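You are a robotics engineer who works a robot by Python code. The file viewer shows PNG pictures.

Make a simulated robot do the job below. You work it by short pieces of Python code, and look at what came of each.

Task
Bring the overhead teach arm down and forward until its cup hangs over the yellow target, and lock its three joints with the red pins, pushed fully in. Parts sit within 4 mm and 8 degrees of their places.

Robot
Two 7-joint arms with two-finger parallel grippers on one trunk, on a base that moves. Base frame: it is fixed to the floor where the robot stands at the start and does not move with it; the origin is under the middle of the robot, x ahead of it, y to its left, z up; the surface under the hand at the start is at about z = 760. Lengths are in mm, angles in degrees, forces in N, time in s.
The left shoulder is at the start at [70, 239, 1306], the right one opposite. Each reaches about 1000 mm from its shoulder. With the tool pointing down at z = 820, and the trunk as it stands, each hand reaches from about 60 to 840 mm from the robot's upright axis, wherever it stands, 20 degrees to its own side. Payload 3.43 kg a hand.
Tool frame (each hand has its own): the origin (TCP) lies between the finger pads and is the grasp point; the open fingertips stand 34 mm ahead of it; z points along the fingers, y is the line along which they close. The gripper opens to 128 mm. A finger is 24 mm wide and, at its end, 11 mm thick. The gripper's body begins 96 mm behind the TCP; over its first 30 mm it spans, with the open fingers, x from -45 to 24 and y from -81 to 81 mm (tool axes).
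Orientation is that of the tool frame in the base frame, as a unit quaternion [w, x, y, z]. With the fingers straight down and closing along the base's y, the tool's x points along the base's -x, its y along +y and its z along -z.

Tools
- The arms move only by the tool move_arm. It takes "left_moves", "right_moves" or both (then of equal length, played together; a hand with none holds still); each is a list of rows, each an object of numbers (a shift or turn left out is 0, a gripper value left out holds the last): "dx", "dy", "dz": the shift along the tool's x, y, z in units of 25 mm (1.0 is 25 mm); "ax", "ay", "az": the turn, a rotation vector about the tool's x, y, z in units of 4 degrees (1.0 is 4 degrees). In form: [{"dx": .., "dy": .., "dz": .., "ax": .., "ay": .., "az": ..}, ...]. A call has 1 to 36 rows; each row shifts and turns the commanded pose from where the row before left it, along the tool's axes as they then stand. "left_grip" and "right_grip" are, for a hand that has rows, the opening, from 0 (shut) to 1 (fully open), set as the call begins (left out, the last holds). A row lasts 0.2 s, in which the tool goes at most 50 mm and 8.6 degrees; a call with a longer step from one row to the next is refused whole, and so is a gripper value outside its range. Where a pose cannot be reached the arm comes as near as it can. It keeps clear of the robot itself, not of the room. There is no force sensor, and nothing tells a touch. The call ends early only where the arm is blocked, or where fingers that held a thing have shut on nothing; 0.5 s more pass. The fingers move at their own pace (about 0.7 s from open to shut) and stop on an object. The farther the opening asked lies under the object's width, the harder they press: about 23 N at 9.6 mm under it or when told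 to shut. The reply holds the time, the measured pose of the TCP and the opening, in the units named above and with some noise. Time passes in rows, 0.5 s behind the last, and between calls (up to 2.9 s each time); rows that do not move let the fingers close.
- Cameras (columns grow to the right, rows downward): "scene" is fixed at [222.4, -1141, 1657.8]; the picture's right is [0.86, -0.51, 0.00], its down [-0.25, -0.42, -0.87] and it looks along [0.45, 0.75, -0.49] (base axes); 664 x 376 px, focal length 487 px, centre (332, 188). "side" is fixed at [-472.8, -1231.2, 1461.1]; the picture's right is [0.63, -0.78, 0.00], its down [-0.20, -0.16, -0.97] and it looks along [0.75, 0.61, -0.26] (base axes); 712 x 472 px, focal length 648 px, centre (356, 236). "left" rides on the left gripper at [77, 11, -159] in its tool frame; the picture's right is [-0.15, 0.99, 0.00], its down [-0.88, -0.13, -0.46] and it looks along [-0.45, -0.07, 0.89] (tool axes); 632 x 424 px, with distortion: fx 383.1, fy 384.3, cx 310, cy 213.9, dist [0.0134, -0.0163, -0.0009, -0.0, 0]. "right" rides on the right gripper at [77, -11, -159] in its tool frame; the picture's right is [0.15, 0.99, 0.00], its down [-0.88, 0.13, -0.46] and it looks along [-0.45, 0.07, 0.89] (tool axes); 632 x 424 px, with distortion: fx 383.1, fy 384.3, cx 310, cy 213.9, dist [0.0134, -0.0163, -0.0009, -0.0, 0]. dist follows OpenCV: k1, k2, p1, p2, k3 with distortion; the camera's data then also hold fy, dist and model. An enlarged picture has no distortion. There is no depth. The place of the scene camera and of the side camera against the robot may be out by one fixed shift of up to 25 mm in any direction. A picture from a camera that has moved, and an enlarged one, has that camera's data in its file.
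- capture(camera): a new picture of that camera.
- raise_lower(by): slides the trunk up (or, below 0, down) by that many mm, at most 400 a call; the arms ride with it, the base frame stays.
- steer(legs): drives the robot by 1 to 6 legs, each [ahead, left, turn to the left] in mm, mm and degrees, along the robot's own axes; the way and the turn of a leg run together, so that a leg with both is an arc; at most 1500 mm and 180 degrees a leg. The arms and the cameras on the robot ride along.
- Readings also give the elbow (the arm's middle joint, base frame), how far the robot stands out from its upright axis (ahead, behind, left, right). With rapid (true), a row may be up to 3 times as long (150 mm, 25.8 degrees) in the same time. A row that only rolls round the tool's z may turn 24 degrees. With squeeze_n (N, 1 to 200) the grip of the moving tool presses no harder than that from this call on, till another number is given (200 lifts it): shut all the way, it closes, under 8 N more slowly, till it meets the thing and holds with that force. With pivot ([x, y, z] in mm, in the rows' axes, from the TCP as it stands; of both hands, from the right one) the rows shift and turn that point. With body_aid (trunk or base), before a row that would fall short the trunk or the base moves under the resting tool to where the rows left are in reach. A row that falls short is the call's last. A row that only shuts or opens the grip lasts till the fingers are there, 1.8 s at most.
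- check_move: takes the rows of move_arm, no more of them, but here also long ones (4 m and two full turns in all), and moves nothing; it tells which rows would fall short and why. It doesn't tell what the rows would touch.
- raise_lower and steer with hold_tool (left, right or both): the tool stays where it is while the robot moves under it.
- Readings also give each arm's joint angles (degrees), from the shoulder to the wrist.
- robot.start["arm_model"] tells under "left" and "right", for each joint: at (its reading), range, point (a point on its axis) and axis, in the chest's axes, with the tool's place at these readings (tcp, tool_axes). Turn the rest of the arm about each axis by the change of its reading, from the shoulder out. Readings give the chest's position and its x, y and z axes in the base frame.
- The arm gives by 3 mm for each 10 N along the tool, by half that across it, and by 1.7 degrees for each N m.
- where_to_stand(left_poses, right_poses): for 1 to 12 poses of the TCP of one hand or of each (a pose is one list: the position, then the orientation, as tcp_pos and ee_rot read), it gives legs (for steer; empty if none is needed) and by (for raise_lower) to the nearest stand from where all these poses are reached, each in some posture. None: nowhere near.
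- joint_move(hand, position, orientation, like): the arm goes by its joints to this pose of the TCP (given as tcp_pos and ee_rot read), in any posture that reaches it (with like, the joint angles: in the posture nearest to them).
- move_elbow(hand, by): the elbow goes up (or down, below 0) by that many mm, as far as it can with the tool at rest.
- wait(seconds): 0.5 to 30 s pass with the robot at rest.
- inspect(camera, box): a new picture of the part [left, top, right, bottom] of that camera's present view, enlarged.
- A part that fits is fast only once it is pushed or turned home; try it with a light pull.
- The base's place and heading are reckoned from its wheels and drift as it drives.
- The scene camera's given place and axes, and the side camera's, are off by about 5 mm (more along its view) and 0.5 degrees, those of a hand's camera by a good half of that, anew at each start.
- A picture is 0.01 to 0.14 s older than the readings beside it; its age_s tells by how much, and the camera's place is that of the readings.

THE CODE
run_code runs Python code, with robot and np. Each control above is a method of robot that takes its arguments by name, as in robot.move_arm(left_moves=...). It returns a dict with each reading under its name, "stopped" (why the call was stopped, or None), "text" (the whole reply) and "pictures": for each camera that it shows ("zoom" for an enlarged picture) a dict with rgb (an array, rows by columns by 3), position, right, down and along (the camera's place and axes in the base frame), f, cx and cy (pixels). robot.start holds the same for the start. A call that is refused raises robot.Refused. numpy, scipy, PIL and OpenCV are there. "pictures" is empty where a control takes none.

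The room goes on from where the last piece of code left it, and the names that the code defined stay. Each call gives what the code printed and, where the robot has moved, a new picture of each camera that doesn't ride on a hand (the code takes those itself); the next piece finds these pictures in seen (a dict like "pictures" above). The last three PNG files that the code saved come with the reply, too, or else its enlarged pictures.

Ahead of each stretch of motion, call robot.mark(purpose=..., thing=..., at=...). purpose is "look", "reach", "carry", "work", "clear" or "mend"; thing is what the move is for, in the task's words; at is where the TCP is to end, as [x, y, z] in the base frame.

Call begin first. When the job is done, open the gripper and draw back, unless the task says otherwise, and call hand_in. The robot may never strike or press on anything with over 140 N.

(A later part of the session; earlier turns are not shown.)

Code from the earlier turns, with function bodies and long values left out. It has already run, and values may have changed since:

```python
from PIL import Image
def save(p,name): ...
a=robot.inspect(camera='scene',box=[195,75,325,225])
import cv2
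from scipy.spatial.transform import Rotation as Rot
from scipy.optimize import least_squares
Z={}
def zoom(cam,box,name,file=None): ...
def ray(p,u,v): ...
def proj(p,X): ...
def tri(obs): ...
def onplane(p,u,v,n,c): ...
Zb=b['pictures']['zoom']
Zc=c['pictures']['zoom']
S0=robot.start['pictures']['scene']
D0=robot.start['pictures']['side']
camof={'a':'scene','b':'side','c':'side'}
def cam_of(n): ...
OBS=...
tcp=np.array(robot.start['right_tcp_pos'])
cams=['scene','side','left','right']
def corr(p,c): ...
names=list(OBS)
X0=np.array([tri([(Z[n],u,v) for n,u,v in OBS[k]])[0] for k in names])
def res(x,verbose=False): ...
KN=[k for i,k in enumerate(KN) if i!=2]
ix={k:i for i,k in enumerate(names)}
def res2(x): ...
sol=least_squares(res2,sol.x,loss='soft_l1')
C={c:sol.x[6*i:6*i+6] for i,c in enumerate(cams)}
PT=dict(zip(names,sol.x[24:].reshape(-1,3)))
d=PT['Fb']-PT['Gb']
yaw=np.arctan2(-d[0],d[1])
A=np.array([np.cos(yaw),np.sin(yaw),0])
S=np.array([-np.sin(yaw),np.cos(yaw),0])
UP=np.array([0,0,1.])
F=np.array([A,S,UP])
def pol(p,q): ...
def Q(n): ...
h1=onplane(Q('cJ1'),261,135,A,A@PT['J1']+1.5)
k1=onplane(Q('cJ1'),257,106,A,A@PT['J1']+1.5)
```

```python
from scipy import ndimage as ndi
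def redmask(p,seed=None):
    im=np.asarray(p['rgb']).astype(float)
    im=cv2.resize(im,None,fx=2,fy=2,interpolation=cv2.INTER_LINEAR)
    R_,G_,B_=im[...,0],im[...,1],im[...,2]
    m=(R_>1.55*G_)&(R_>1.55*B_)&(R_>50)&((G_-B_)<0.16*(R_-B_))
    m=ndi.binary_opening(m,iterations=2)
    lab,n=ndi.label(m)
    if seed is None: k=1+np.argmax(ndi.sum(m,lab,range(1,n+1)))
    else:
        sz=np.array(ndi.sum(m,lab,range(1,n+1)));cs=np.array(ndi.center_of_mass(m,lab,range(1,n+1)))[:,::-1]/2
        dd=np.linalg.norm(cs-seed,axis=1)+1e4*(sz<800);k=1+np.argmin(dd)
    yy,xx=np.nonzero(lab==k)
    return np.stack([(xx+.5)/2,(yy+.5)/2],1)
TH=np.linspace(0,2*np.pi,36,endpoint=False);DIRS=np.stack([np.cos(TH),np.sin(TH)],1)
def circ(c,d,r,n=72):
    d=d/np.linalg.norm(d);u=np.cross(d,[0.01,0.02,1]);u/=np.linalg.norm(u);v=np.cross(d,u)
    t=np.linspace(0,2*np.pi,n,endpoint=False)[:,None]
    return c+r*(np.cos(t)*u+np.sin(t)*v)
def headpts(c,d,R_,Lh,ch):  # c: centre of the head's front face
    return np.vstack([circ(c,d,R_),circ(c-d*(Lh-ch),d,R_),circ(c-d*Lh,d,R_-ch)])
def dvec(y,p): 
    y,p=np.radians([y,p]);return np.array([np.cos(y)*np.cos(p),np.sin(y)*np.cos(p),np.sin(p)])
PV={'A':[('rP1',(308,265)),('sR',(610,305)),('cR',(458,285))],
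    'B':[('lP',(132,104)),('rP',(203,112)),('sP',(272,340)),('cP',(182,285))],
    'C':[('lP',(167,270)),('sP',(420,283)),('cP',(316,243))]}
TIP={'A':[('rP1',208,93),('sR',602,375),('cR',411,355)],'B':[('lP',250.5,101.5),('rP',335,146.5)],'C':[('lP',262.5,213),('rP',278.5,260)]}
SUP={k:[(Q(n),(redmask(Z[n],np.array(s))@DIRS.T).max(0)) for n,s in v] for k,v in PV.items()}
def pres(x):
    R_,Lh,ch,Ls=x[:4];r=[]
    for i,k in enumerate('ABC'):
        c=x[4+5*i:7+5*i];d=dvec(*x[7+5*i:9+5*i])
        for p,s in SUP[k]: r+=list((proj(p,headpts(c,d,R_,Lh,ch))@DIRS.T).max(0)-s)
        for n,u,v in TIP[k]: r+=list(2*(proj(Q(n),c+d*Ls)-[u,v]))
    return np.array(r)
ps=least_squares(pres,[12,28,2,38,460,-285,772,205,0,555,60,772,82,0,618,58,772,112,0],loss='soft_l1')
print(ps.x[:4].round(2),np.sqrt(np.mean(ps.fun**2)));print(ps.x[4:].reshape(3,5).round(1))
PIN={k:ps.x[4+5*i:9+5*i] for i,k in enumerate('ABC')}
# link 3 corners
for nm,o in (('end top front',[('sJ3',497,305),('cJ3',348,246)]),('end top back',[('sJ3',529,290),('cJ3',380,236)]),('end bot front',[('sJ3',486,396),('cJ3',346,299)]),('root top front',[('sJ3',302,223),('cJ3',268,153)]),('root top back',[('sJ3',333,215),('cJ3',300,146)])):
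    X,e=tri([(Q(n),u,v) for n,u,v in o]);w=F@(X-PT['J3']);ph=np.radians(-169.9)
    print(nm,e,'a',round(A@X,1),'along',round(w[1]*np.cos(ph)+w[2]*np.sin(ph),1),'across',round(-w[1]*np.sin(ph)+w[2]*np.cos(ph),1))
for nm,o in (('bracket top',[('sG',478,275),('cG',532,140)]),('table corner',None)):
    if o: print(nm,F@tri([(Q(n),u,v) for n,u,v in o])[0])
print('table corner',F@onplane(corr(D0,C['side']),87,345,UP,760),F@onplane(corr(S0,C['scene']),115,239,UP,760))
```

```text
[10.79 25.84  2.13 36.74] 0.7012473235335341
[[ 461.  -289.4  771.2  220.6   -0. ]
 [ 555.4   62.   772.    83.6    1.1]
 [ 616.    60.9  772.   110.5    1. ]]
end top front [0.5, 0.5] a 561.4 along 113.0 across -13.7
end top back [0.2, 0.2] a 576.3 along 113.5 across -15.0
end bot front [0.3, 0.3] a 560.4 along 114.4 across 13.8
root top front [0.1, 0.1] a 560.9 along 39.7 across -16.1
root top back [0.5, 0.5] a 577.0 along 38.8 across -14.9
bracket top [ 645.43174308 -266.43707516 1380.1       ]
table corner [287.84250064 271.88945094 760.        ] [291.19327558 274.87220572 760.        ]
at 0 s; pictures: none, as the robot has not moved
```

```python
AM=robot.start['arm_model']
ST=dict(robot.start)
def q2R(q): return Rot.from_quat([q[1],q[2],q[3],q[0]]).as_matrix()
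def R2q(R):
    q=Rot.from_matrix(R).as_quat();return [float(q[3]),float(q[0]),float(q[1]),float(q[2])]
def rv(ax,deg): ax=np.array(ax,float);return Rot.from_rotvec(ax/np.linalg.norm(ax)*np.radians(deg)).as_matrix()
def fk(h,q,st=None,dz=0):
    st=st or ST;m=AM[h];R=np.eye(3);t=np.zeros(3);pts=[];axs=[]
    for i in range(7):
        p=np.array(m['point'][i]);ax=np.array(m['axis'][i])
        pts.append(R@p+t);axs.append(R@ax)
        Ri=rv(ax,q[i]-m['at'][i]);t=t+R@(p-Ri@p);R=R@Ri
    Cx=np.array(st['chest axes']).T;c0=np.array(st['chest position'])+[0,0,dz]
    return Cx@(R@np.array(m['tcp'])+t)+c0,Cx@R@np.array(m['tool_axes']).T,np.array(pts)@Cx.T+c0,np.array(axs)@Cx.T
def ik(h,p,R,q0,dz=0,it=60,null=0.0):
    q=np.array(q0,float);rg=np.array(AM[h]['range'])
    for _ in range(it):
        P,Rc,pts,axs=fk(h,q,dz=dz)
        e=np.r_[(p-P)/300,Rot.from_matrix(R@Rc.T).as_rotvec()]
        if np.linalg.norm(e)<1e-3: break
        J=np.vstack([np.cross(axs,P-pts).T/300,axs.T])
        for k in range(3):
            dq=J.T@np.linalg.solve(J@J.T+1e-3*np.eye(6),e)
            bl=((q<=rg[:,0]+1e-6)&(dq<0))|((q>=rg[:,1]-1e-6)&(dq>0))
            if not bl.any():break
            J[:,bl]=0
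        dq*=min(1,0.3/max(1e-9,np.abs(dq).max()))
        q=np.clip(q+np.degrees(dq),rg[:,0],rg[:,1])
    return q,np.linalg.norm(e)
def pose(h,st=None):
    st=st or ST;return np.array(st[h+'_tcp_pos'],float),q2R(st[h+'_ee_rot'])
RD=np.diag([-1.,1,-1])
def Rtool(yawd,tilt,roll=0): return rv(UP,yawd)@rv([1,0,0],roll)@rv([0,1,0],-tilt)@RD
YAW=np.degrees(yaw)
def W(a_,s_,z_): return F.T@np.array([a_,s_,z_],float)
J1f=(F@PT['J1'])[1:];LL=[219.0,199.1,159.4]
def e2(d): return np.array([np.cos(np.radians(d)),np.sin(np.radians(d))])
def chain(ph):
    j2=J1f+LL[0]*e2(ph[0]);j3=j2+LL[1]*e2(ph[1]);return j2,j3,j3+LL[2]*e2(ph[2])
PH0=np.array([-4.9,-159.9,-169.9]);PH1=np.array([-104.9,-174.9,-89.9])
RG=82.;AG=557.
def gpose(ph,sgn):
    j2,j3,cp=chain(ph);g=j3+RG*e2(ph[2]);x=sgn*W(0,*e2(ph[2]))
    return W(AG,*g),np.array([x,np.cross(A,x),A]).T
def interp(p0,R0,p1,R1,n):
    w=Rot.from_matrix(R0.T@R1).as_rotvec()
    return [(p0+(p1-p0)*t,R0@Rot.from_rotvec(w*t).as_matrix()) for t in np.arange(1,n+1)/n]
def track(h,q,path,show=4,dz=0):
    for i,(p,R) in enumerate(path):
        q,e=ik(h,p,R,q,dz)
        if i%show==show-1 or i==len(path)-1 or e>2e-3: print(i,p.round(0),q.round(0),'elb',fk(h,q,dz=dz)[2][3].round(0),'ERR' if e>2e-3 else '')
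    return q
print(fk('right',ST['right_joint angles'])[0],fk('left',ST['left_joint angles'])[0])
for sgn in (1,-1):
    print('sgn',sgn)
    p0,R0_=pose('right');g,Rg=gpose(PH0,sgn)
    q=track('right',ST['right_joint angles'],interp(p0,R0_,g-70*A,Rg,16)+[(g,Rg)])
    q=track('right',q,[gpose(PH0+(PH1-PH0)*t,sgn) for t in np.linspace(0,1,20)])
```

```text
[ 412.0081469  -313.10516918 1317.55186228] [ 632.5331569   153.92270394 1378.11644203]
sgn 1
3 [ 439. -296. 1266.] [-13. 142.  30. 140. 104. -60.  56.] elb [ 176. -487. 1641.] 
5 [ 450. -287. 1242.] [-20. 145.  33. 144.  87. -62.  65.] elb [ 217. -473. 1635.] ERR
6 [ 456. -282. 1229.] [-25. 145.  36. 144.  80. -65.  66.] elb [ 246. -469. 1624.] ERR
7 [ 461. -278. 1217.] [-29. 147.  37. 144.  72. -68.  69.] elb [ 274. -456. 1616.] ERR
8 [ 467. -273. 1205.] [-37. 147.  41. 144.  64. -74.  70.] elb [ 310. -455. 1589.] ERR
9 [ 472. -269. 1192.] [-45. 147.  44. 144.  55. -83.  70.] elb [ 351. -453. 1550.] ERR
10 [ 478. -264. 1180.] [-57. 147.  48. 144.  42. -94.  69.] elb [ 393. -452. 1492.] ERR
11 [ 483. -259. 1168.] [ -66.  147.   44.  144.   24. -102.   67.] elb [ 418. -453. 1436.] ERR
12 [ 489. -255. 1155.] [ -66.  147.   28.  144.   -0. -100.   71.] elb [ 417. -460. 1430.] ERR
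13 [ 494. -250. 1143.] [ -66.  147.   16.  144.  -18. -101.   72.] elb [ 415. -465. 1426.] ERR
14 [ 500. -246. 1131.] [ -66.  147.   10.  144.  -29. -103.   70.] elb [ 413. -468. 1425.] ERR
15 [ 505. -241. 1118.] [ -66.  147.    6.  144.  -36. -104.   66.] elb [ 412. -470. 1424.] ERR
16 [ 575. -236. 1118.] [ -66.  147.   16.  143.  -26. -100.   63.] elb [ 415. -465. 1426.] ERR
0 [ 575. -236. 1118.] [ -66.  147.   16.  143.  -26. -100.   63.] elb [ 415. -465. 1426.] ERR
1 [ 575. -239. 1095.] [-66. 147.  14. 141. -27. -98.  69.] elb [ 414. -466. 1425.] ERR
2 [ 575. -242. 1072.] [-66. 147.  11. 140. -28. -96.  75.] elb [ 414. -467. 1425.] ERR
3 [ 576. -247. 1050.] [-66. 147.   9. 139. -29. -94.  81.] elb [ 413. -468. 1424.] ERR
4 [ 576. -253. 1029.] [-66. 147.   7. 137. -30. -92.  87.] elb [ 413. -469. 1424.] ERR
5 [ 577. -261. 1008.] [-66. 147.   5. 136. -31. -90.  93.] elb [ 412. -470. 1424.] ERR
6 [ 577. -269.  989.] [-66. 147.   4. 135. -32. -89.  99.] elb [ 412. -471. 1423.] ERR
7 [ 578. -279.  972.] [-66. 147.   2. 134. -33. -87. 105.] elb [ 411. -472. 1423.] ERR
8 [ 579. -290.  955.] [-66. 147.   0. 132. -33. -86. 111.] elb [ 411. -472. 1423.] ERR
9 [ 580. -301.  941.] [-66. 118.  10. 129. -65. -85.  77.] elb [ 272. -614. 1362.] ERR
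10 [ 581. -314.  928.] [-66. 114.  10. 127. -69. -85.  77.] elb [ 249. -627. 1351.] ERR
11 [ 581. -327.  917.] [-66. 112.   9. 125. -71. -85.  79.] elb [ 235. -634. 1345.] ERR
12 [ 582. -341.  908.] [-66. 111.   8. 123. -72. -85.  83.] elb [ 228. -637. 1342.] ERR
13 [ 583. -355.  902.] [-66. 111.   8. 121. -72. -85.  89.] elb [ 226. -638. 1341.] ERR
14 [ 584. -369.  897.] [-66. 111.   7. 119. -72. -85.  95.] elb [ 226. -638. 1341.] ERR
15 [ 585. -384.  895.] [-66. 112.   6. 117. -72. -85. 102.] elb [ 229. -636. 1342.] ERR
16 [ 587. -398.  895.] [-66. 112.   6. 116. -72. -85. 110.] elb [ 234. -634. 1344.] ERR
17 [ 588. -413.  897.] [-66. 113.   5. 114. -72. -85. 118.] elb [ 241. -631. 1347.] ERR
18 [ 589. -427.  902.] [-66. 115.   4. 113. -71. -85. 127.] elb [ 249. -627. 1351.] ERR
19 [ 590. -441.  908.] [-66. 134. -14. 118. -56. -83. 168.] elb [ 349. -552. 1397.] ERR
sgn -1
3 [ 439. -296. 1266.] [ -6. 123.  21. 134. 120. -51.  68.] elb [ 126. -591. 1546.] 
6 [ 456. -282. 1229.] [ -3. 118.   8. 144.  87. -31. 103.] elb [ 114. -616. 1508.] ERR
7 [ 461. -278. 1217.] [ -6. 116.   5. 144.  74. -26. 115.] elb [ 120. -623. 1492.] ERR
8 [ 467. -273. 1205.] [ -9. 116.   2. 144.  51. -21. 137.] elb [ 130. -625. 1486.] ERR
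9 [ 472. -269. 1192.] [-15. 110.   4. 144.  31. -23. 154.] elb [ 139. -640. 1445.] ERR
10 [ 478. -264. 1180.] [-31. 101.  18. 144.  20. -29. 159.] elb [ 142. -658. 1368.] ERR
11 [ 483. -259. 1168.] [-66.  97.  47. 144.   0. -33. 172.] elb [ 149. -661. 1318.] ERR
12 [ 489. -255. 1155.] [-66.  95.  48. 144.   2. -33. 172.] elb [ 133. -664. 1311.] ERR
13 [ 494. -250. 1143.] [-66.  92.  49. 144.   3. -32. 172.] elb [ 116. -666. 1304.] ERR
14 [ 500. -246. 1131.] [-66.  89.  50. 144.   5. -32. 172.] elb [  97. -668. 1296.] ERR
15 [ 505. -241. 1118.] [ -8.  28. -15. 144. -23. -44. 142.] elb [  47. -432.  923.] ERR
16 [ 575. -236. 1118.] [  4.  29. -19. 141. -16. -54. 139.] elb [ 127. -435.  928.] 
3 [ 576. -247. 1050.] [ -5.  23. -13. 133. -19. -38. 150.] elb [  66. -402.  909.] 
7 [ 578. -279.  972.] [-11.  19.  -6. 122. -15. -20. 161.] elb [  21. -372.  901.] 
11 [ 581. -327.  917.] [-13.  19.  -1. 112.  -6.  -8. 171.] elb [  10. -377.  904.] 
15 [ 585. -384.  895.] [-13.  24.   2. 105.  15.  -1. 172.] elb [  13. -412.  917.] 
19 [ 590. -441.  908.] [-13.  32.   3. 102.  40.   2. 172.] elb [  18. -465.  945.]
at 0 s; pictures: none, as the robot has not moved
```

```python
def rows_of(p0,R0,path):
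    out=[]
    for p,R in path:
        d=R0.T@(p-p0)/25;w=np.degrees(Rot.from_matrix(R0.T@R).as_rotvec())/4
        out.append(dict(dx=float(d[0]),dy=float(d[1]),dz=float(d[2]),ax=float(w[0]),ay=float(w[1]),az=float(w[2])));p0,R0=p,R
    return out
def gpose(ph,sgn,lam,back=0,depth=20):
    j2,j3,cp=chain(ph);g=j3+RG*e2(ph[2]);u=W(0,*e2(ph[2]));l=np.radians(lam)
    z=np.cos(l)*A+np.sin(l)*u;x=sgn*(np.cos(l)*u-np.sin(l)*A)
    return W(569,*g)-z*(depth+back),np.array([x,np.cross(z,x),z]).T
p0,R0_=pose('right')
for sgn in (1,-1):
  for lam in (0,20,35,50):
    path=interp(p0,R0_,*gpose(PH0,sgn,lam,50),3)+[gpose(PH0+(PH1-PH0)*t,sgn,lam) for t in np.linspace(0,1,8)]+[gpose(PH1,sgn,lam,60)]
    r=robot.check_move(right_moves=rows_of(p0,R0_,path))
    print(sgn,lam,r['text'][:700],'\n')
print(r.keys())
```

```text
1 0 right hand would fall short: row 1, 2, 3, 4, 5, 6, 7, 8, 9, 10, 11, 12 (row 1: joint 4 at its end (1 is at the shoulder); short by 4.0 mm and 2.0 degrees; another posture of the arm reaches the last pose; with body_aid the robot looks for a place from which the rows are in reach) 

1 20 right hand would fall short: row 2, 3, 4, 5, 6, 7, 8, 9, 10, 11, 12 (row 2: joint 4 at its end (1 is at the shoulder); short by 67.0 mm and 29.0 degrees; another posture of the arm reaches the last pose; with body_aid the robot looks for a place from which the rows are in reach) 

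1 35 right hand would fall short: row 2, 3, 4, 5, 6, 7, 8, 9, 10, 11 (row 2: joint 2, 4, 6 at its end (1 is at the shoulder); short by 29.0 mm and 12.0 degrees; another posture of the arm reaches the last pose; with body_aid the robot looks for a place from which the rows are in reach) 

1 50 right hand would fall short: row 2, 3, 4, 5, 6, 7, 8, 9, 10 (row 2: joint 1, 2, 6 at its end (1 is at the shoulder); short by 42.0 mm and 14.0 degrees; another posture of the arm reaches the last pose; with body_aid the robot looks for a place from which the rows are in reach) 

-1 0 right hand would fall short: row 2, 3, 4, 5, 6, 7, 8, 9, 10, 11, 12 (row 2: joint 4 at its end (1 is at the shoulder); short by 56.0 mm and 30.0 degrees; another posture of the arm reaches the last pose; with body_aid the robot looks for a place from which the rows are in reach) 

-1 20 right hand would fall short: row 2, 3, 4, 5, 6, 7, 8, 9, 10, 11, 12 (row 2: joint 4 at its end (1 is at the shoulder); short by 76.0 mm and 42.0 degrees; another posture of the arm reaches the last pose; with body_aid the robot looks for a place from which the rows are in reach) 

-1 35 right hand would fall short: row 1, 2, 3, 4, 5, 6, 7, 8, 9, 10, 11, 12 (row 1: joint 4 at its end (1 is at the shoulder); short by 4.0 mm and 2.0 degrees; another posture of the arm reaches the last pose; with body_aid the robot looks for a place from which the rows are in reach) 

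-1 50 right hand would fall short: row 1, 2, 3, 4, 5, 6, 7, 8, 9, 10, 11, 12 (row 1: joint 4 at its end (1 is at the shoulder); short by 8.0 mm and 5.0 degrees; another posture of the arm reaches the last pose; with body_aid the robot looks for a place from which the rows are in reach) 

dict_keys(['stopped', 'text', 'right hand would fall short', 'pictures'])
at 0 s; pictures: scene, side
```

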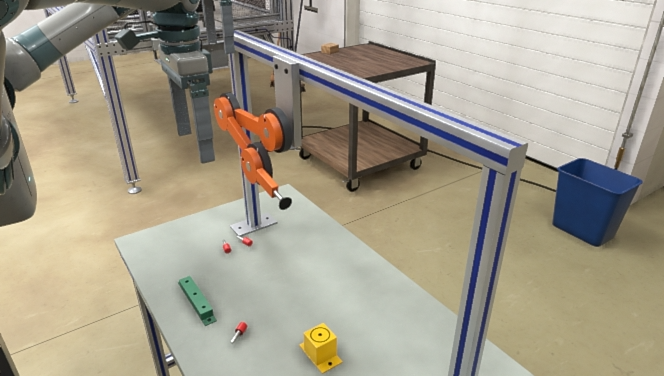

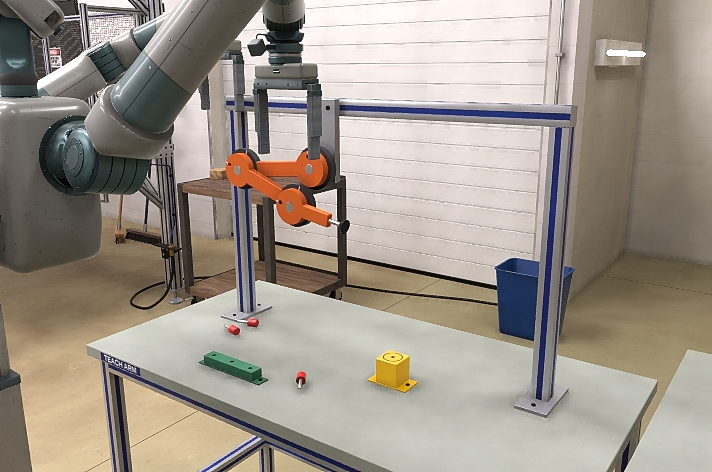

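```python
j2F,j3F,cupF=chain(PH1)
HOLE={1:W(598.5,*(J1f+29.5*e2(-18))),2:W(579.5,*(j2F+29.5*e2(8.5))),3:W(560.5,*(j3F+29.5*e2(95)))}
print(HOLE,cupF)
def grasp_geom(tilt):
    t=np.radians(tilt); d=min(9.0,(11.5-2.0-12*np.sin(t))/np.cos(t)); return d   # fingertip beyond the pin's axis
GB=16.5
def pin_pose(c,yawd,tilt,flip=False):
    R=Rtool(yawd,tilt);p=np.array(c)-dvec(yawd,0)*GB-R[:,2]*(34-grasp_geom(tilt))
    return p,(R@rv([0,0,1],180) if flip else R)
def yawpath(p0,y0,t0,p1,y1,t1,n):
    return [(p0+(p1-p0)*t,Rtool(y0+(y1-y0)*t,t0+(t1-t0)*t)) for t in np.arange(1,n+1)/n]
def pinseq(p,y,t,k,j,tilt,yp=None):
    yp=PIN[k][3] if yp is None else yp
    g,_=pin_pose(PIN[k][:3],yp,tilt);h,_=pin_pose(HOLE[j],YAW,tilt)
    path=yawpath(p,y,t,g+[0,0,60],yp,tilt,2)+[(g,Rtool(yp,tilt))]+yawpath(g,yp,tilt,h-55*A,YAW,tilt,2)+[(h,Rtool(YAW,tilt)),(h-50*A,Rtool(YAW,tilt))]
    return path,h-50*A,YAW,tilt
def chk(h,path,sh=(0,0,0)):
    p0,R0_=pose(h)
    r=robot.check_move(**{h+'_moves':rows_of(p0,R0_,[(p-np.array(sh),R) for p,R in path])})
    return r['text'].replace('(1 is at the shoulder)','').replace('; with body_aid the robot looks for a place from which the rows are in reach','')[:230]
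import time;t0=time.time()
for sh in ((-120,0,0),(0,-150,0),(-50,-150,0),(-60,-220,0),(0,200,0),(0,0,150)):
    print('== stand',sh)
    p0,R0_=pose('right');p0=p0+sh
    for sgn,lam in ((1,0),(1,25),(1,45),(-1,0),(-1,25)):
        path=interp(p0,R0_,*gpose(PH0,sgn,lam,50),2)+[gpose(PH0+(PH1-PH0)*t,sgn,lam) for t in np.linspace(0,1,5)]+[gpose(PH1,sgn,lam,60)]
        print(sgn,lam,chk('right',path,sh))
    p,_=pose('left');p=p+sh+[-110,0,0];path=[(p,RD)];y=0;t=0
    for k,j,tl in (('B',1,30),('C',2,30),('A',3,0)):
        pp,p,y,t=pinseq(p,y,t,k,j,tl);path+=pp
    print('left',chk('left',path,sh),time.time()-t0)
```

```text
{1: array([ 611.00862158, -155.98492378, 1210.61923456]), 2: array([ 595.94450098, -212.37871908, 1012.45925215]), 3: array([ 593.20088657, -443.20450133, 1019.78776361])} [-481.04869759  831.0002628 ]
== stand (-120, 0, 0)
1 0 right hand would fall short: row 1, 2, 3, 4, 5, 6, 7, 8 (row 1: joint 4 at its end ; short by 13.0 mm and 5.0 degrees; another posture of the arm reaches the last pose)
1 25 right hand would fall short: row 2, 3, 4, 5, 6, 7, 8 (row 2: joint 1, 2 at its end ; short by 107.0 mm and 35.0 degrees; another posture of the arm reaches the last pose)
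1 45 right hand would fall short: row 2, 3, 4, 5, 6, 7 (row 2: joint 1, 2, 6 at its end ; short by 155.0 mm and 43.0 degrees; another posture of the arm reaches the last pose)
-1 0 right hand would fall short: row 2, 3, 4, 5, 6, 7, 8 (row 2: joint 1, 4, 7 at its end ; short by 86.0 mm and 35.0 degrees; another posture of the arm reaches the last pose)
-1 25 right hand would fall short: row 1, 2, 3, 4, 5, 6, 7, 8 (row 1: joint 4 at its end ; short by 10.0 mm and 5.0 degrees; another posture of the arm reaches the last pose)
left left hand would fall short: row 10, 11, 12, 16, 17, 18, 19, 20, 21, 22 (row 10: joint 2 at its end ; short by 88.0 mm and 21.0 degrees; no clear posture reaches the last pose from here; it does with the base 0.0 mm ahead and -300. 1.737032175064087
== stand (0, -150, 0)
1 0 right hand would fall short: row 1, 2, 3, 4, 5, 6, 7, 8 (row 1: joint 4 at its end ; short by 53.0 mm and 20.0 degrees; another posture of the arm reaches the last pose)
1 25 right hand would fall short: row 1, 2, 3, 4, 5, 6, 7, 8 (row 1: joint 1, 2, 6 at its end ; short by 30.0 mm and 9.0 degrees; another posture of the arm reaches the last pose)
1 45 right hand would fall short: row 1, 2, 3, 4, 5, 6, 7, 8 (row 1: joint 1, 2, 6 at its end ; short by 47.0 mm and 12.0 degrees; another posture of the arm reaches the last pose)
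-1 0 right hand would fall short: row 1, 2, 3, 4, 5, 6, 7, 8 (row 1: joint 4 at its end ; short by 40.0 mm and 16.0 degrees; another posture of the arm reaches the last pose)
-1 25 right hand would fall short: row 1, 2, 3, 4, 5, 6, 7, 8 (row 1: joint 4 at its end ; short by 63.0 mm and 26.0 degrees; another posture of the arm reaches the last pose)
left left hand would fall short: row 20, 21, 22 (row 20: joint 2 at its end ; short by 10.0 mm and 7.0 degrees; no clear posture reaches the last pose from here; it does with the base -71.0 mm ahead and -71.0 to the left; it does with  3.459484577178955
== stand (-50, -150, 0)
1 0 right hand would fall short: row 1, 2, 3, 4, 5, 6, 7, 8 (row 1: joint 4 at its end ; short by 38.0 mm and 13.0 degrees; another posture of the arm reaches the last pose)
1 25 right hand would fall short: row 1, 2, 3, 4, 5, 6, 7, 8 (row 1: joint 1, 2 at its end ; short by 29.0 mm and 8.0 degrees; another posture of the arm reaches the last pose)
1 45 right hand would fall short: row 1, 2, 3, 4, 5, 6, 7, 8 (row 1: joint 2 at its end ; short by 49.0 mm and 12.0 degrees; another posture of the arm reaches the last pose)
-1 0 right hand would fall short: row 1, 2, 3, 4, 5, 6, 7, 8 (row 1: joint 4 at its end ; short by 27.0 mm and 11.0 degrees; another posture of the arm reaches the last pose)
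-1 25 right hand would fall short: row 1, 2, 3, 4, 5, 6, 7, 8 (row 1: joint 4 at its end ; short by 53.0 mm and 21.0 degrees; another posture of the arm reaches the last pose)
left left hand would fall short: row 20, 21, 22 (row 20: joint 2 at its end ; short by 34.0 mm and 24.0 degrees; no clear posture reaches the last pose from here; it does with the base 100.0 mm ahead and 0.0 to the left; it does with t 5.184070348739624
== stand (-60, -220, 0)
1 0 right hand would fall short: row 1, 2, 3, 4, 5, 6, 7, 8 (row 1: joint 1, 2, 4 at its end ; short by 24.0 mm and 7.0 degrees; another posture of the arm reaches the last pose)
1 25 right hand would fall short: row 1, 2, 3, 4, 5, 6, 7, 8 (row 1: joint 1, 2 at its end ; short by 58.0 mm and 13.0 degrees; another posture of the arm reaches the last pose)
1 45 right hand would fall short: row 1, 2, 3, 4, 5, 6, 7, 8 (row 1: joint 2 at its end ; short by 75.0 mm and 16.0 degrees; another posture of the arm reaches the last pose)
-1 0 right hand would fall short: row 1, 2, 3, 4, 5, 6, 7, 8 (row 1: joint 4 at its end ; short by 33.0 mm and 11.0 degrees; another posture of the arm reaches the last pose)
-1 25 right hand would fall short: row 1, 2, 3, 4, 5, 6, 7, 8 (row 1: joint 4 at its end ; short by 60.0 mm and 20.0 degrees; another posture of the arm reaches the last pose)
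left every row is in reach 6.300652265548706
== stand (0, 200, 0)
1 0 right hand would fall short: row 1, 2, 3, 4, 5, 6, 7 (row 1: joint 4 at its end ; short by 42.0 mm and 20.0 degrees; another posture of the arm reaches the last pose)
1 25 right hand would fall short: row 1, 2, 3, 4, 5, 6, 7 (row 1: joint 4 at its end ; short by 23.0 mm and 10.0 degrees; another posture of the arm reaches the last pose)
1 45 right hand would fall short: row 2, 4, 5 (row 2: joint 4 at its end ; short by 101.0 mm and 40.0 degrees; another posture of the arm reaches the last pose)
-1 0 every row is in reach
-1 25 right hand would fall short: row 1, 2, 3, 4, 5, 6, 7, 8 (row 1: joint 4 at its end ; short by 18.0 mm and 11.0 degrees; another posture of the arm reaches the last pose)
left left hand would fall short: row 3, 4, 5, 6, 7, 8, 9, 10, 11, 12, 13, 14, 15, 16, 17, 18, 19, 20, 21, 22 (row 3: the arm would meet the robot's body; short by 31.0 mm and 4.0 degrees; no clear posture reaches the last pose from her 8.416560888290405
== stand (0, 0, 150)
1 0 right hand would fall short: row 1, 2, 3, 4, 5, 6, 7, 8 (row 1: joint 4 at its end ; short by 85.0 mm and 27.0 degrees; another posture of the arm reaches the last pose)
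1 25 right hand would fall short: row 1, 2, 3, 4, 5, 6, 7, 8 (row 1: joint 4 at its end ; short by 58.0 mm and 15.0 degrees; another posture of the arm reaches the last pose)
1 45 right hand would fall short: row 1, 2, 3, 4, 5, 6, 7, 8 (row 1: joint 1, 2 at its end ; short by 10.0 mm and 2.0 degrees; another posture of the arm reaches the last pose)
-1 0 right hand would fall short: row 1, 2, 3, 4, 5, 6, 7, 8 (row 1: joint 4 at its end ; short by 46.0 mm and 16.0 degrees; another posture of the arm reaches the last pose)
-1 25 right hand would fall short: row 1, 2, 3, 4, 5, 6, 7, 8 (row 1: joint 4 at its end ; short by 78.0 mm and 29.0 degrees; another posture of the arm reaches the last pose)
left left hand would fall short: row 10, 11, 12, 16, 17, 18, 19, 20, 21, 22 (row 10: the arm is stretched; short by 20.0 mm and 5.0 degrees; no clear posture reaches the last pose from here; it does with the base 0.0 mm ahead and -200. 10.273185014724731
at 0 s; pictures: scene, side
```

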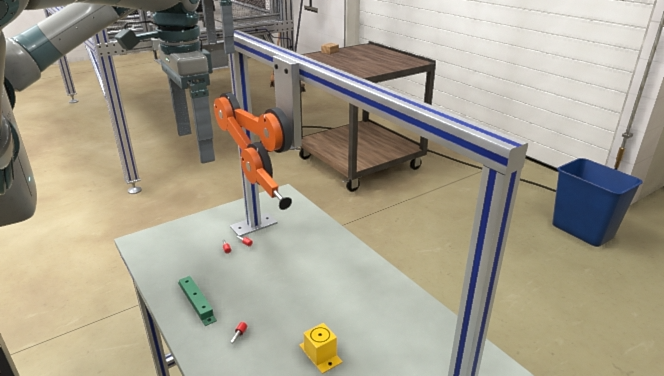

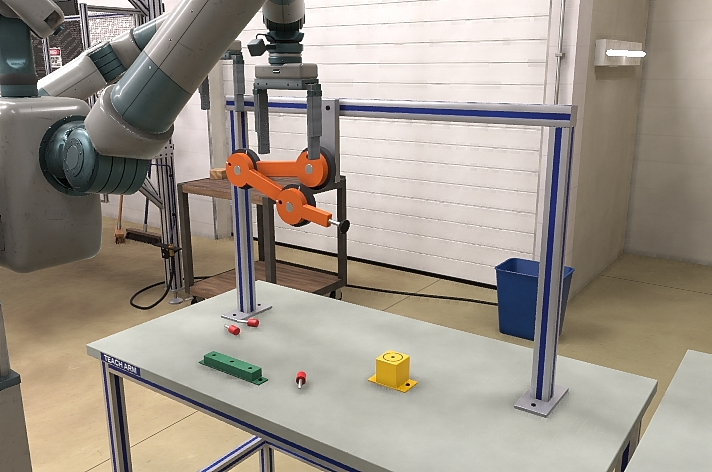

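```python
sh=np.array([-60,-220,0.]);rng=np.random.default_rng(0);rg=np.array(AM['right']['range']);q0=np.array(ST['right_joint angles'])
def margin(q): return min((q-rg[:,0]).min(),(rg[:,1]-q).min())
CAND={}
for sgn in (1,-1):
  for lam in (0,15,30):
    p,R=gpose(PH0,sgn,lam,60);out=[]
    for k in range(60):
        q,e=ik('right',p-sh,R,np.r_[rng.uniform(-30,80),rng.uniform(0,110),rng.uniform(-70,40),120,rng.uniform(-150,150),rng.uniform(-90,90),rng.uniform(-150,150)])
        if e>2e-3: continue
        qq=q;m=margin(q);tv=0;m6=99
        for t in np.linspace(0,1,12):
            pp,RR=gpose(PH0+(PH1-PH0)*t,sgn,lam);q2,e=ik('right',pp-sh,RR,qq);tv+=np.abs(q2-qq).sum();qq=q2;m=min(m,margin(qq)-100*(e>2e-3));m6=min(m6,abs(qq[5]))
        tr=np.array([fk('right',q0+(q-q0)*t)[0]+sh for t in np.linspace(0,1,15)])
        out.append((np.abs(q-q0).max(),m,tv,m6,q,qq,tr))
    out=[o for o in out if o[1]>6];out.sort(key=lambda o:o[0]);CAND[sgn,lam]=out
    print('==',sgn,lam,len(out))
    for o in out[:4]: print(round(o[0]),'m',round(o[1]),'tv',round(o[2]),'j6',round(o[3]),o[4].round(0),o[5].round(0),'elb',(fk('right',o[5])[2][3]+sh).round(0),'box',o[6].min(0).round(0),o[6].max(0).round(0))
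```

```text
== 1 0 14
167 m 8 tv 279 j6 65 [  62.   21.  -98.  132.  -33. -107.    5.] [ 37.  44. -85. 105. -56. -65. 112.] elb [ 209. -735. 1045.] box [ 352. -782.  961.] [ 543. -241. 1318.]
169 m 7 tv 245 j6 8 [ -1. -15. -29. 132. -35. -47. -69.] [ -4.   1.  -1. 105.  14. -11. -12.] elb [  10. -467.  877.] box [ 352. -684.  929.] [ 512. -241. 1318.]
170 m 8 tv 246 j6 8 [ -0. -13. -30. 132. -36. -49. -67.] [ -4.   2.  -2. 105.  11. -11.  -9.] elb [  10. -470.  877.] box [ 352. -687.  929.] [ 513. -241. 1318.]
170 m 12 tv 283 j6 61 [  55.   21.  -91.  132.  -36. -103.   -1.] [ 31.  44. -77. 105. -58. -61. 109.] elb [ 186. -732. 1026.] box [ 352. -782.  961.] [ 544. -241. 1318.]
== 1 15 16
186 m 13 tv 276 j6 47 [  35.    5.  -69.  124.  -52. -102.  -25.] [ 11.  34. -39. 114. -26. -47.  63.] elb [ 103. -682.  952.] box [ 352. -788.  920.] [ 551. -221. 1318.]
189 m 18 tv 274 j6 44 [ 30.   3. -64. 124. -55. -97. -29.] [  8.  30. -33. 114. -24. -44.  55.] elb [  87. -660.  935.] box [ 352. -784.  914.] [ 549. -221. 1318.]
190 m 20 tv 273 j6 44 [ 29.   2. -63. 124. -56. -95. -30.] [  7.  29. -31. 114. -23. -44.  53.] elb [  83. -654.  931.] box [ 352. -783.  913.] [ 549. -221. 1318.]
190 m 20 tv 271 j6 43 [ 27.   1. -61. 124. -56. -93. -31.] [  6.  28. -29. 114. -22. -43.  50.] elb [  77. -644.  925.] box [ 352. -780.  910.] [ 548. -221. 1318.]
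== 1 30 8
197 m 6 tv 284 j6 62 [  34.   -7.  -64.  111.  -63. -109.  -29.] [ 10.  24. -23. 118.  -1. -62.  31.] elb [ 109. -621.  921.] box [ 352. -815.  886.] [ 565. -201. 1318.]
197 m 7 tv 283 j6 62 [  33.   -7.  -64.  111.  -63. -108.  -29.] [ 10.  23. -23. 118.  -1. -62.  30.] elb [ 107. -617.  919.] box [ 352. -815.  885.] [ 565. -201. 1318.]
198 m 7 tv 283 j6 62 [  33.   -7.  -64.  111.  -64. -108.  -29.] [ 10.  23. -23. 118.  -1. -62.  30.] elb [ 107. -616.  919.] box [ 352. -815.  884.] [ 565. -201. 1318.]
200 m 11 tv 277 j6 62 [  30.   -9.  -61.  111.  -66. -104.  -31.] [  9.  20. -19. 118.  -0. -62.  26.] elb [ 100. -597.  910.] box [ 352. -813.  879.] [ 564. -201. 1318.]
== -1 0 9
140 m 8 tv 278 j6 11 [ 11.   2. -44. 132. 137.  64. -45.] [ -4.   8.  -8. 105. 156.  12.  31.] elb [  14. -514.  880.] box [ 352. -535. 1110.] [ 537. -241. 1318.]
150 m 12 tv 298 j6 18 [ 20.  10. -53. 132. 135.  74. -34.] [ -2.  16. -17. 105. 131.  18.  63.] elb [  27. -567.  891.] box [ 352. -536. 1115.] [ 550. -241. 1318.]
151 m 12 tv 298 j6 19 [ 20.  10. -54. 132. 135.  74. -34.] [ -2.  16. -17. 105. 130.  19.  64.] elb [  27. -570.  892.] box [ 352. -536. 1115.] [ 550. -241. 1318.]
153 m 12 tv 303 j6 22 [ 23.  12. -56. 132. 135.  77. -31.] [ -0.  20. -22. 105. 125.  22.  72.] elb [  37. -594.  899.] box [ 352. -536. 1117.] [ 553. -241. 1318.]
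== -1 15 2
179 m 11 tv 277 j6 47 [ 35.   5. -69. 124. 128. 102. -25.] [ 11.  34. -39. 114. 153.  47.  63.] elb [ 105. -684.  953.] box [ 352. -576. 1116.] [ 597. -221. 1318.]
180 m 11 tv 277 j6 48 [ 37.   6. -70. 124. 129. 104. -24.] [ 12.  35. -41. 114. 153.  48.  65.] elb [ 109. -689.  958.] box [ 352. -577. 1116.] [ 599. -221. 1318.]
== -1 30 0
at 0 s; pictures: none, as the robot has not moved
```

```python
def cloud(ph):
    j2,j3,cp=chain(ph);P=[]
    for c,a0 in ((J1f,598.5),(j2,579.5),(j3,560.5)):
        for aa,r in ((a0,42),(a0,30),(a0,15),(a0+18,42),(a0+19,52),(a0+37,52)): P.append(circ(W(aa,*c),A,r,36))
    for c,ang,L,a0 in ((J1f,ph[0],LL[0],599),(j2,ph[1],LL[1],580),(j3,ph[2],115,561)):
        for t in np.arange(40,L+1,5):
            for w in (-15,15):
                for aa in (a0,a0+16): P.append(W(aa,*(c+t*e2(ang)+w*e2(ang+90)))[None])
    P.append(circ(W(569,*cp),W(0,*e2(ph[2])),17,24))
    for z in np.arange(760,1380,10):
        for s in (73,113,-766,-806):
            for aa in (667,707): P.append(W(aa,s,z)[None])
    for s in np.arange(-806,120,10):
        for z in (1335,1378): P.append(W(667,s,z)[None])
    for z in np.arange(1180,1385,10):
        for s in (-267,-227,-187): P.append(W(637,s,z)[None])
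    for aa in (541,569,597):
        for s in (-510,-482,-454): P.append(W(aa,s,823)[None])
    for aa in (382,413):
        for s in np.arange(-226,-60,10): P.append(W(aa,s,786)[None])
    return np.vstack(P)
def clear(h,p,R,gap,P,fingers=True):
    L=(P-p)@R;g=gap/2;cy=11 if h=='left' else -11
    B=[((-45,-81,-145),(26,81,-96)),((-45,-45,-240),(45,45,-145)),((40,cy-22,-200),(108,cy+22,-150))]
    if fingers:B+=[((-12,g,0),(12,g+11,34)),((-12,-g-11,0),(12,-g,34)),((-12,g,-96),(12,g+18,0)),((-12,-g-18,-96),(12,-g,0))]
    return min(np.linalg.norm(np.maximum(0,np.maximum(np.array(lo)-L,L-np.array(hi))),axis=1).min() for lo,hi in B)
CL0=cloud(PH0);CL1=cloud(PH1)
for lam1,back,ds in ((10,80,0),(10,110,0),(5,100,-20),(0,100,-30),(0,90,-60),(-10,90,-60)):
    p,R=gpose(PH0,-1,lam1,back);p=p+ds*S
    q,e=ik('right',p-sh,R,[22,12,-58,132,133,80,-32])
    cs=[]
    for t in np.linspace(0,1,21):
        P,Rr,pts,_=fk('right',q0+(q-q0)*t);cs.append(clear('right',P+sh+[5,0,-2],Rr,128,CL0))
    print(lam1,back,ds,p.round(0),q.round(0),round(e,4),np.round(cs).astype(int))
p,R=gpose(PH0,-1,0,100);p=p-30*S
q,e=ik('right',p-sh,R,[22,12,-58,132,133,80,-32])
for t in np.linspace(0,1,11):
    P,Rr,pts,_=fk('right',q0+(q-q0)*t);print((P+sh).round(0),Rr[:,2].round(2),(pts[3]+sh).round(0),(pts[5]+sh).round(0))
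path=interp(p,R,*gpose(PH0,-1,10,40),3)+[gpose(PH0+(PH1-PH0)*t,-1,10) for t in np.linspace(0,1,12)]+[gpose(PH1,-1,10,60)]
track('right',q,[(a_-sh,b_) for a_,b_ in path],2)
print([chain(PH0+(PH1-PH0)*t)[2].round(0) for t in np.linspace(0,1,11)])
pl,Rl=pose('left');print([round(clear('left',pl+sh*t,Rl,128,CL0)) for t in np.linspace(0,1,11)])
```

```text
10 80 0 [ 488. -225. 1121.] [ 22.   3. -60. 129. 124.  87. -34.] 0.0002 [300 289 277 270 251 233 216 201 188 178 171 166 166 165 142 113  79  47
  40  54  66]
10 110 0 [ 458. -222. 1122.] [ 20.   2. -62. 132. 121.  89. -36.] 0.0004 [300 289 276 266 256 238 223 210 199 191 185 183 168 149 126  97  67  45
  54  72  89]
5 100 -20 [ 468. -254. 1120.] [ 20.  10. -59. 136. 128.  84. -34.] 0.0 [300 290 277 268 262 249 234 220 208 199 191 178 163 146 125 102  75  48
  43  64  86]
0 100 -30 [ 469. -274. 1118.] [ 20.  17. -58. 139. 134.  79. -32.] 0.0 [300 291 279 269 263 257 244 231 218 202 187 173 158 141 122 101  77  54
  45  62  86]
0 90 -60 [ 482. -303. 1118.] [ 20.  21. -55. 140. 138.  77. -30.] 0.0003 [300 291 280 271 265 260 246 232 220 206 192 179 166 152 135 116  95  71
  50  52  73]
-10 90 -60 [ 485. -322. 1115.] [ 20.  32. -52. 141. 146.  64. -23.] 0.0 [300 293 283 274 268 262 258 245 227 210 194 178 163 148 131 113  94  75
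  59  57  71]
[ 352. -533. 1318.] [ 0. -0. -1.] [  98. -751. 1609.] [ 351. -533. 1554.]
[ 380. -534. 1285.] [ 0.15  0.34 -0.93] [  74. -811. 1544.] [ 346. -614. 1504.]
[ 410. -529. 1262.] [ 0.31  0.6  -0.74] [  55. -856. 1465.] [ 337. -671. 1436.]
[ 440. -524. 1246.] [ 0.48  0.74 -0.47] [  44. -881. 1378.] [ 328. -699. 1357.]
[ 468. -517. 1231.] [ 0.62  0.76 -0.19] [  42. -887. 1287.] [ 321. -696. 1276.]
[ 491. -507. 1214.] [0.74 0.67 0.05] [  49. -873. 1197.] [ 316. -665. 1201.]
[ 508. -489. 1192.] [0.83 0.51 0.21] [  65. -839. 1113.] [ 311. -609. 1142.]
[ 517. -457. 1167.] [0.9  0.33 0.27] [  87. -787. 1040.] [ 303. -535. 1103.]
[ 515. -409. 1143.] [0.95 0.18 0.24] [ 113. -720.  981.] [ 290. -452. 1087.]
[ 500. -346. 1125.] [0.99 0.09 0.14] [ 141. -641.  941.] [ 267. -367. 1093.]
[ 469. -274. 1118.] [ 1.    0.07 -0.  ] [ 167. -555.  919.] [ 234. -290. 1118.]
1 [ 568.  -24. 1119.] [ 23.   8. -57. 130. 130.  83. -32.] elb [ 254. -272.  920.] 
3 [ 627.  -13. 1119.] [ 28.   5. -54. 120. 132.  81. -30.] elb [ 286. -248.  936.] 
5 [ 628.  -27. 1042.] [ 20.   7. -51. 115. 130.  72. -10.] elb [ 235. -266.  911.] 
7 [630. -56. 975.] [ 14.  10. -47. 112. 129.  62.   9.] elb [ 193. -291.  898.] 
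9 [633. -97. 927.] [  9.  14. -42. 109. 131.  53.  26.] elb [ 161. -320.  895.] 
11 [ 637. -146.  901.] [  6.  18. -35. 109. 136.  44.  39.] elb [ 138. -351.  898.] 
13 [ 640. -197.  902.] [  4.  22. -29. 110. 144.  38.  50.] elb [ 123. -387.  907.] 
15 [ 583. -225.  922.] [ -4.  27. -25. 120. 148.  38.  54.] elb [  68. -422.  918.] 
[array([-352., 1105.]), array([-355., 1050.]), array([-362.,  999.]), array([-371.,  952.]), array([-383.,  910.]), array([-397.,  875.]), array([-413.,  848.]), array([-431.,  829.]), array([-448.,  820.]), array([-465.,  821.]), array([-481.,  831.])]
[12, 19, 23, 25, 32, 40, 47, 55, 60, 55, 58]
at 0 s; pictures: none, as the robot has not moved
```

```python
def upd(r,show=True):
    for k,v in r.items():
        if k not in('pictures','text'): ST[k]=v
    if show: print(r['text'])
    return r
P1,R1=gpose(PH0,-1,0,100);P1=P1-45*S
robot.mark(purpose='reach',thing='teach arm',at=[float(v) for v in gpose(PH0,-1,10)[0]])
r=upd(robot.steer(legs=[[-60,-220,0]]))
```

```text
time_s: 2.6
left_tcp_pos: [578.6, -76.7, 1375.0]
left_ee_rot: [-0.001, 0.0, 1.0, -0.001]
left_finger_gap: 128.2
left_joint angles: [111.7, 24.5, -77.3, 75.5, -74.9, 115.3, -123.3]
left_elbow: [383.4, 158.3, 1460.4]
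right_tcp_pos: [357.2, -545.6, 1315.8]
right_ee_rot: [-0.001, 0.001, 1.0, 0.001]
right_finger_gap: 127.8
right_joint angles: [-11.3, 135.0, 30.1, 123.3, 134.0, -76.5, 44.8]
right_elbow: [96.4, -758.8, 1608.6]
trunk travel left (down, up): [-786.0, 154.0]
robot x, y, heading: [-59.3, -230.3, -0.4]
stands out: [696.0, 299.0, 470.0, 617.0]
chest position: [-53.1, -229.2, 1306.6]
chest axes: [[1.0, -0.0016, -0.0038], [0.0016, 1.0, -0.0001], [0.0038, 0.0001, 1.0]]
at 3 s; pictures: scene, side
```

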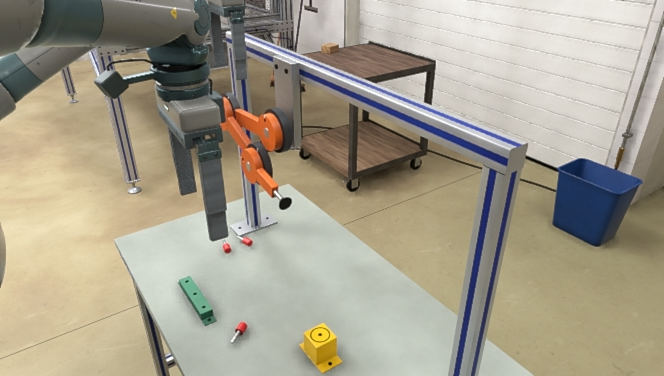

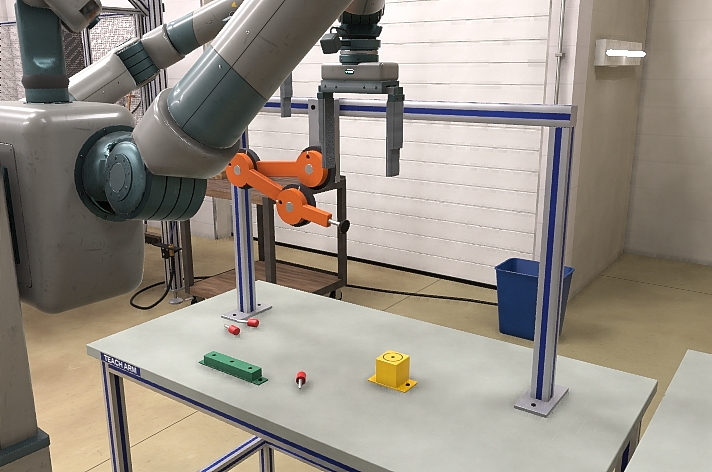

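```python
from PIL import ImageDraw
def cap(cam,name):
    p=robot.capture(camera=cam)['pictures'][cam];Z[name]=p;camof[name]=cam;return p
def over(name,pts,file=None,p=None,sc=1,col=(0,255,255)):
    p=p or Q(name);im=Image.fromarray(np.asarray(p['rgb']).astype(np.uint8))
    if sc!=1: im=im.resize((im.width*sc,im.height*sc),Image.LANCZOS)
    d=ImageDraw.Draw(im)
    for u,v in np.atleast_2d(proj(p,np.array(pts)))*sc: d.ellipse([u-1,v-1,u+1,v+1],fill=col)
    im.save(file or name+'.png')
cap('left','l1');cap('right','r1')
over('l1',list(PT.values()),sc=2);over('r1',list(PT.values()),sc=2)
zoom('side',[290,125,410,205],'s1')
def tips(h,st=None):
    st=st or ST;p,R=pose(h,st);g=st[h+'_finger_gap']/2
    return np.array([p+R@[x,s*y,34] for x in(-12,12) for y in(g,g+11) for s in(1,-1)])
over('s1',tips('right'))
```

```text
at 3 s; pictures: l1.png, r1.png, s1.png
```

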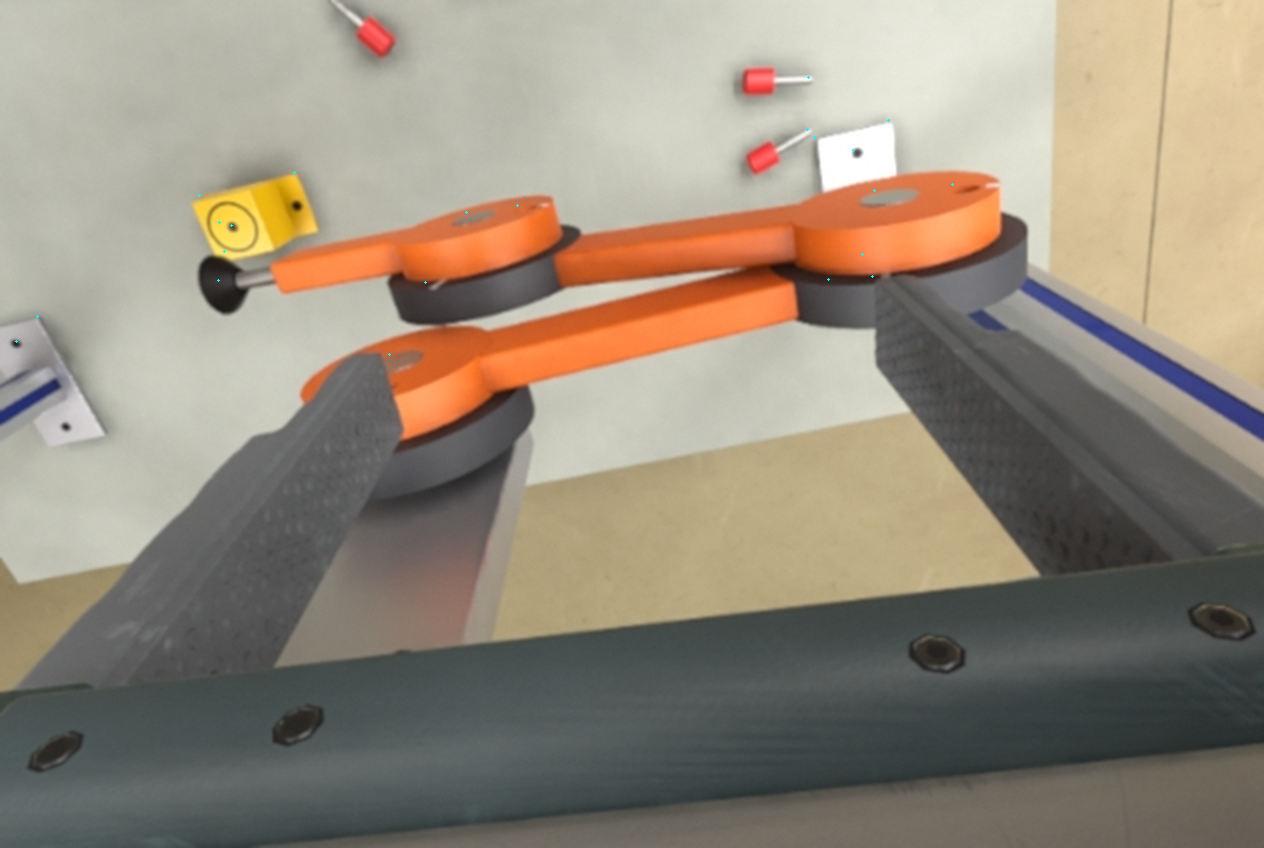

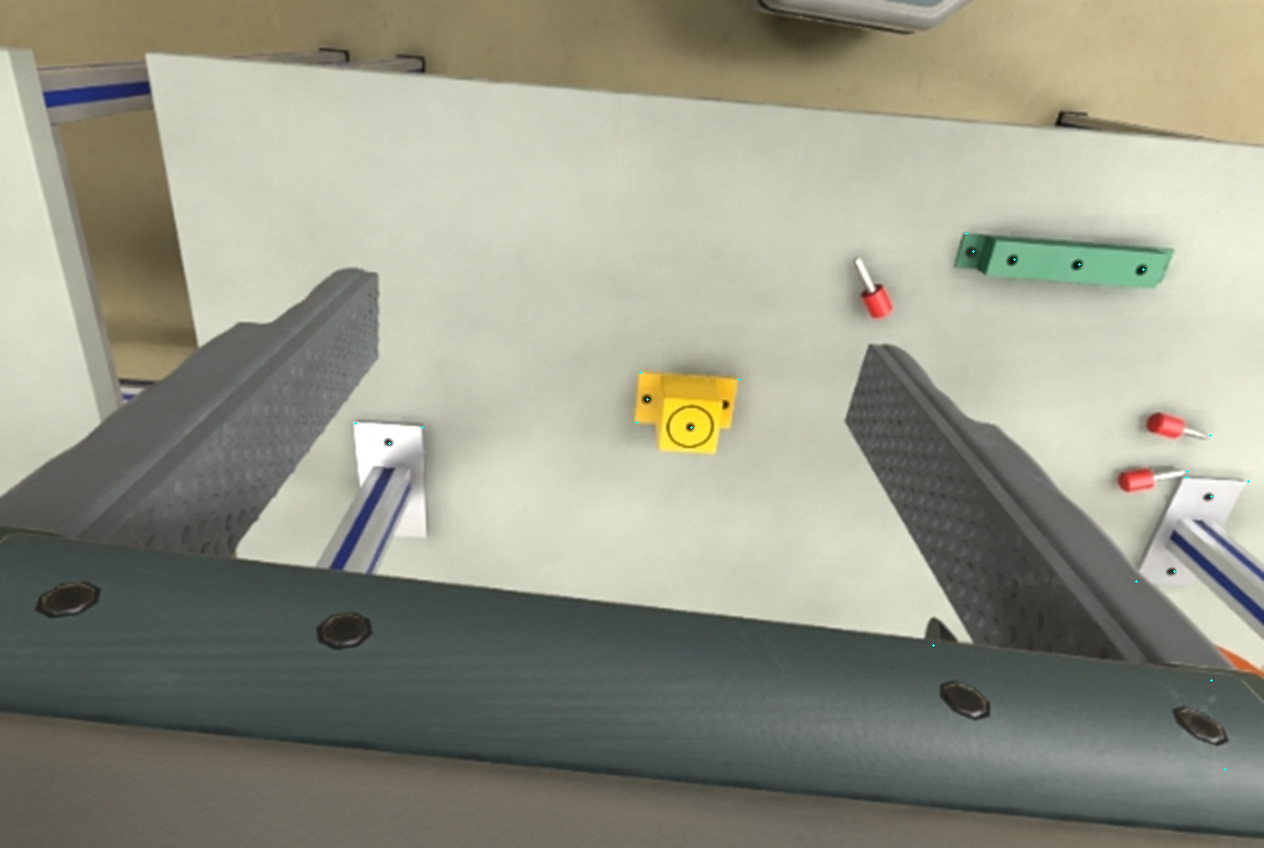

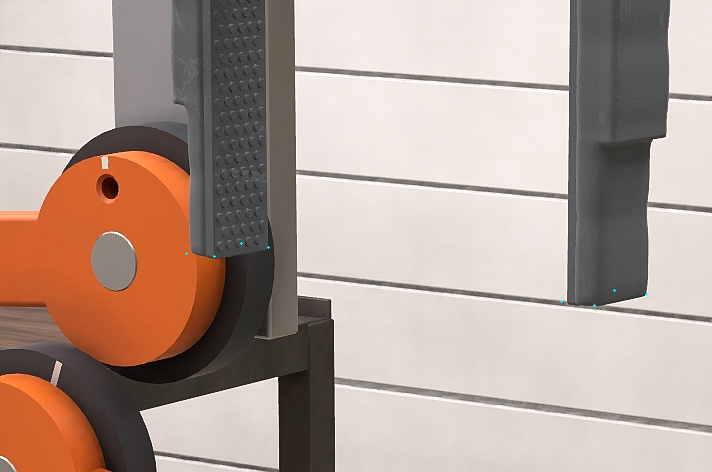

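```python
zoom('left',[360,20,550,147],'l1a');zoom('left',[80,70,300,218],'l1b');zoom('right',[410,100,632,300],'r1a')
```

```text
at 3 s; pictures: l1a.png, l1b.png, r1a.png
```

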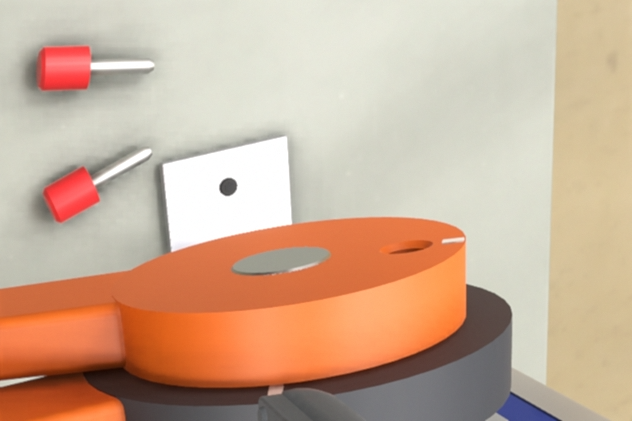

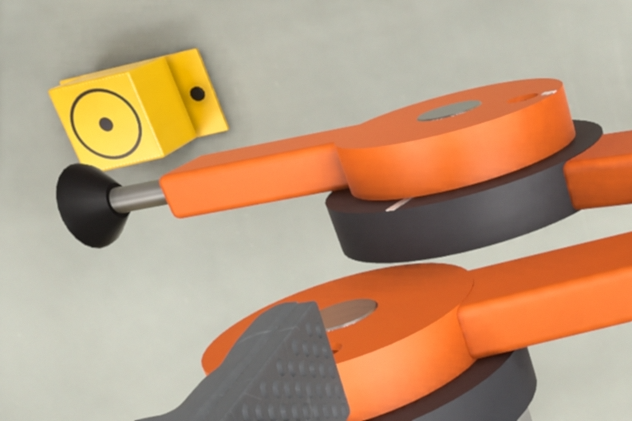

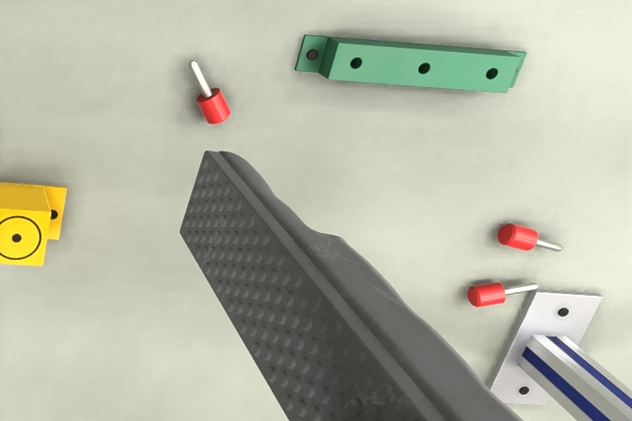

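```python
zoom('right',[160,140,390,294],'r1b');zoom('left',[0,145,120,226],'l1c')
```

```text
at 3 s; pictures: r1b.png, l1c.png
```

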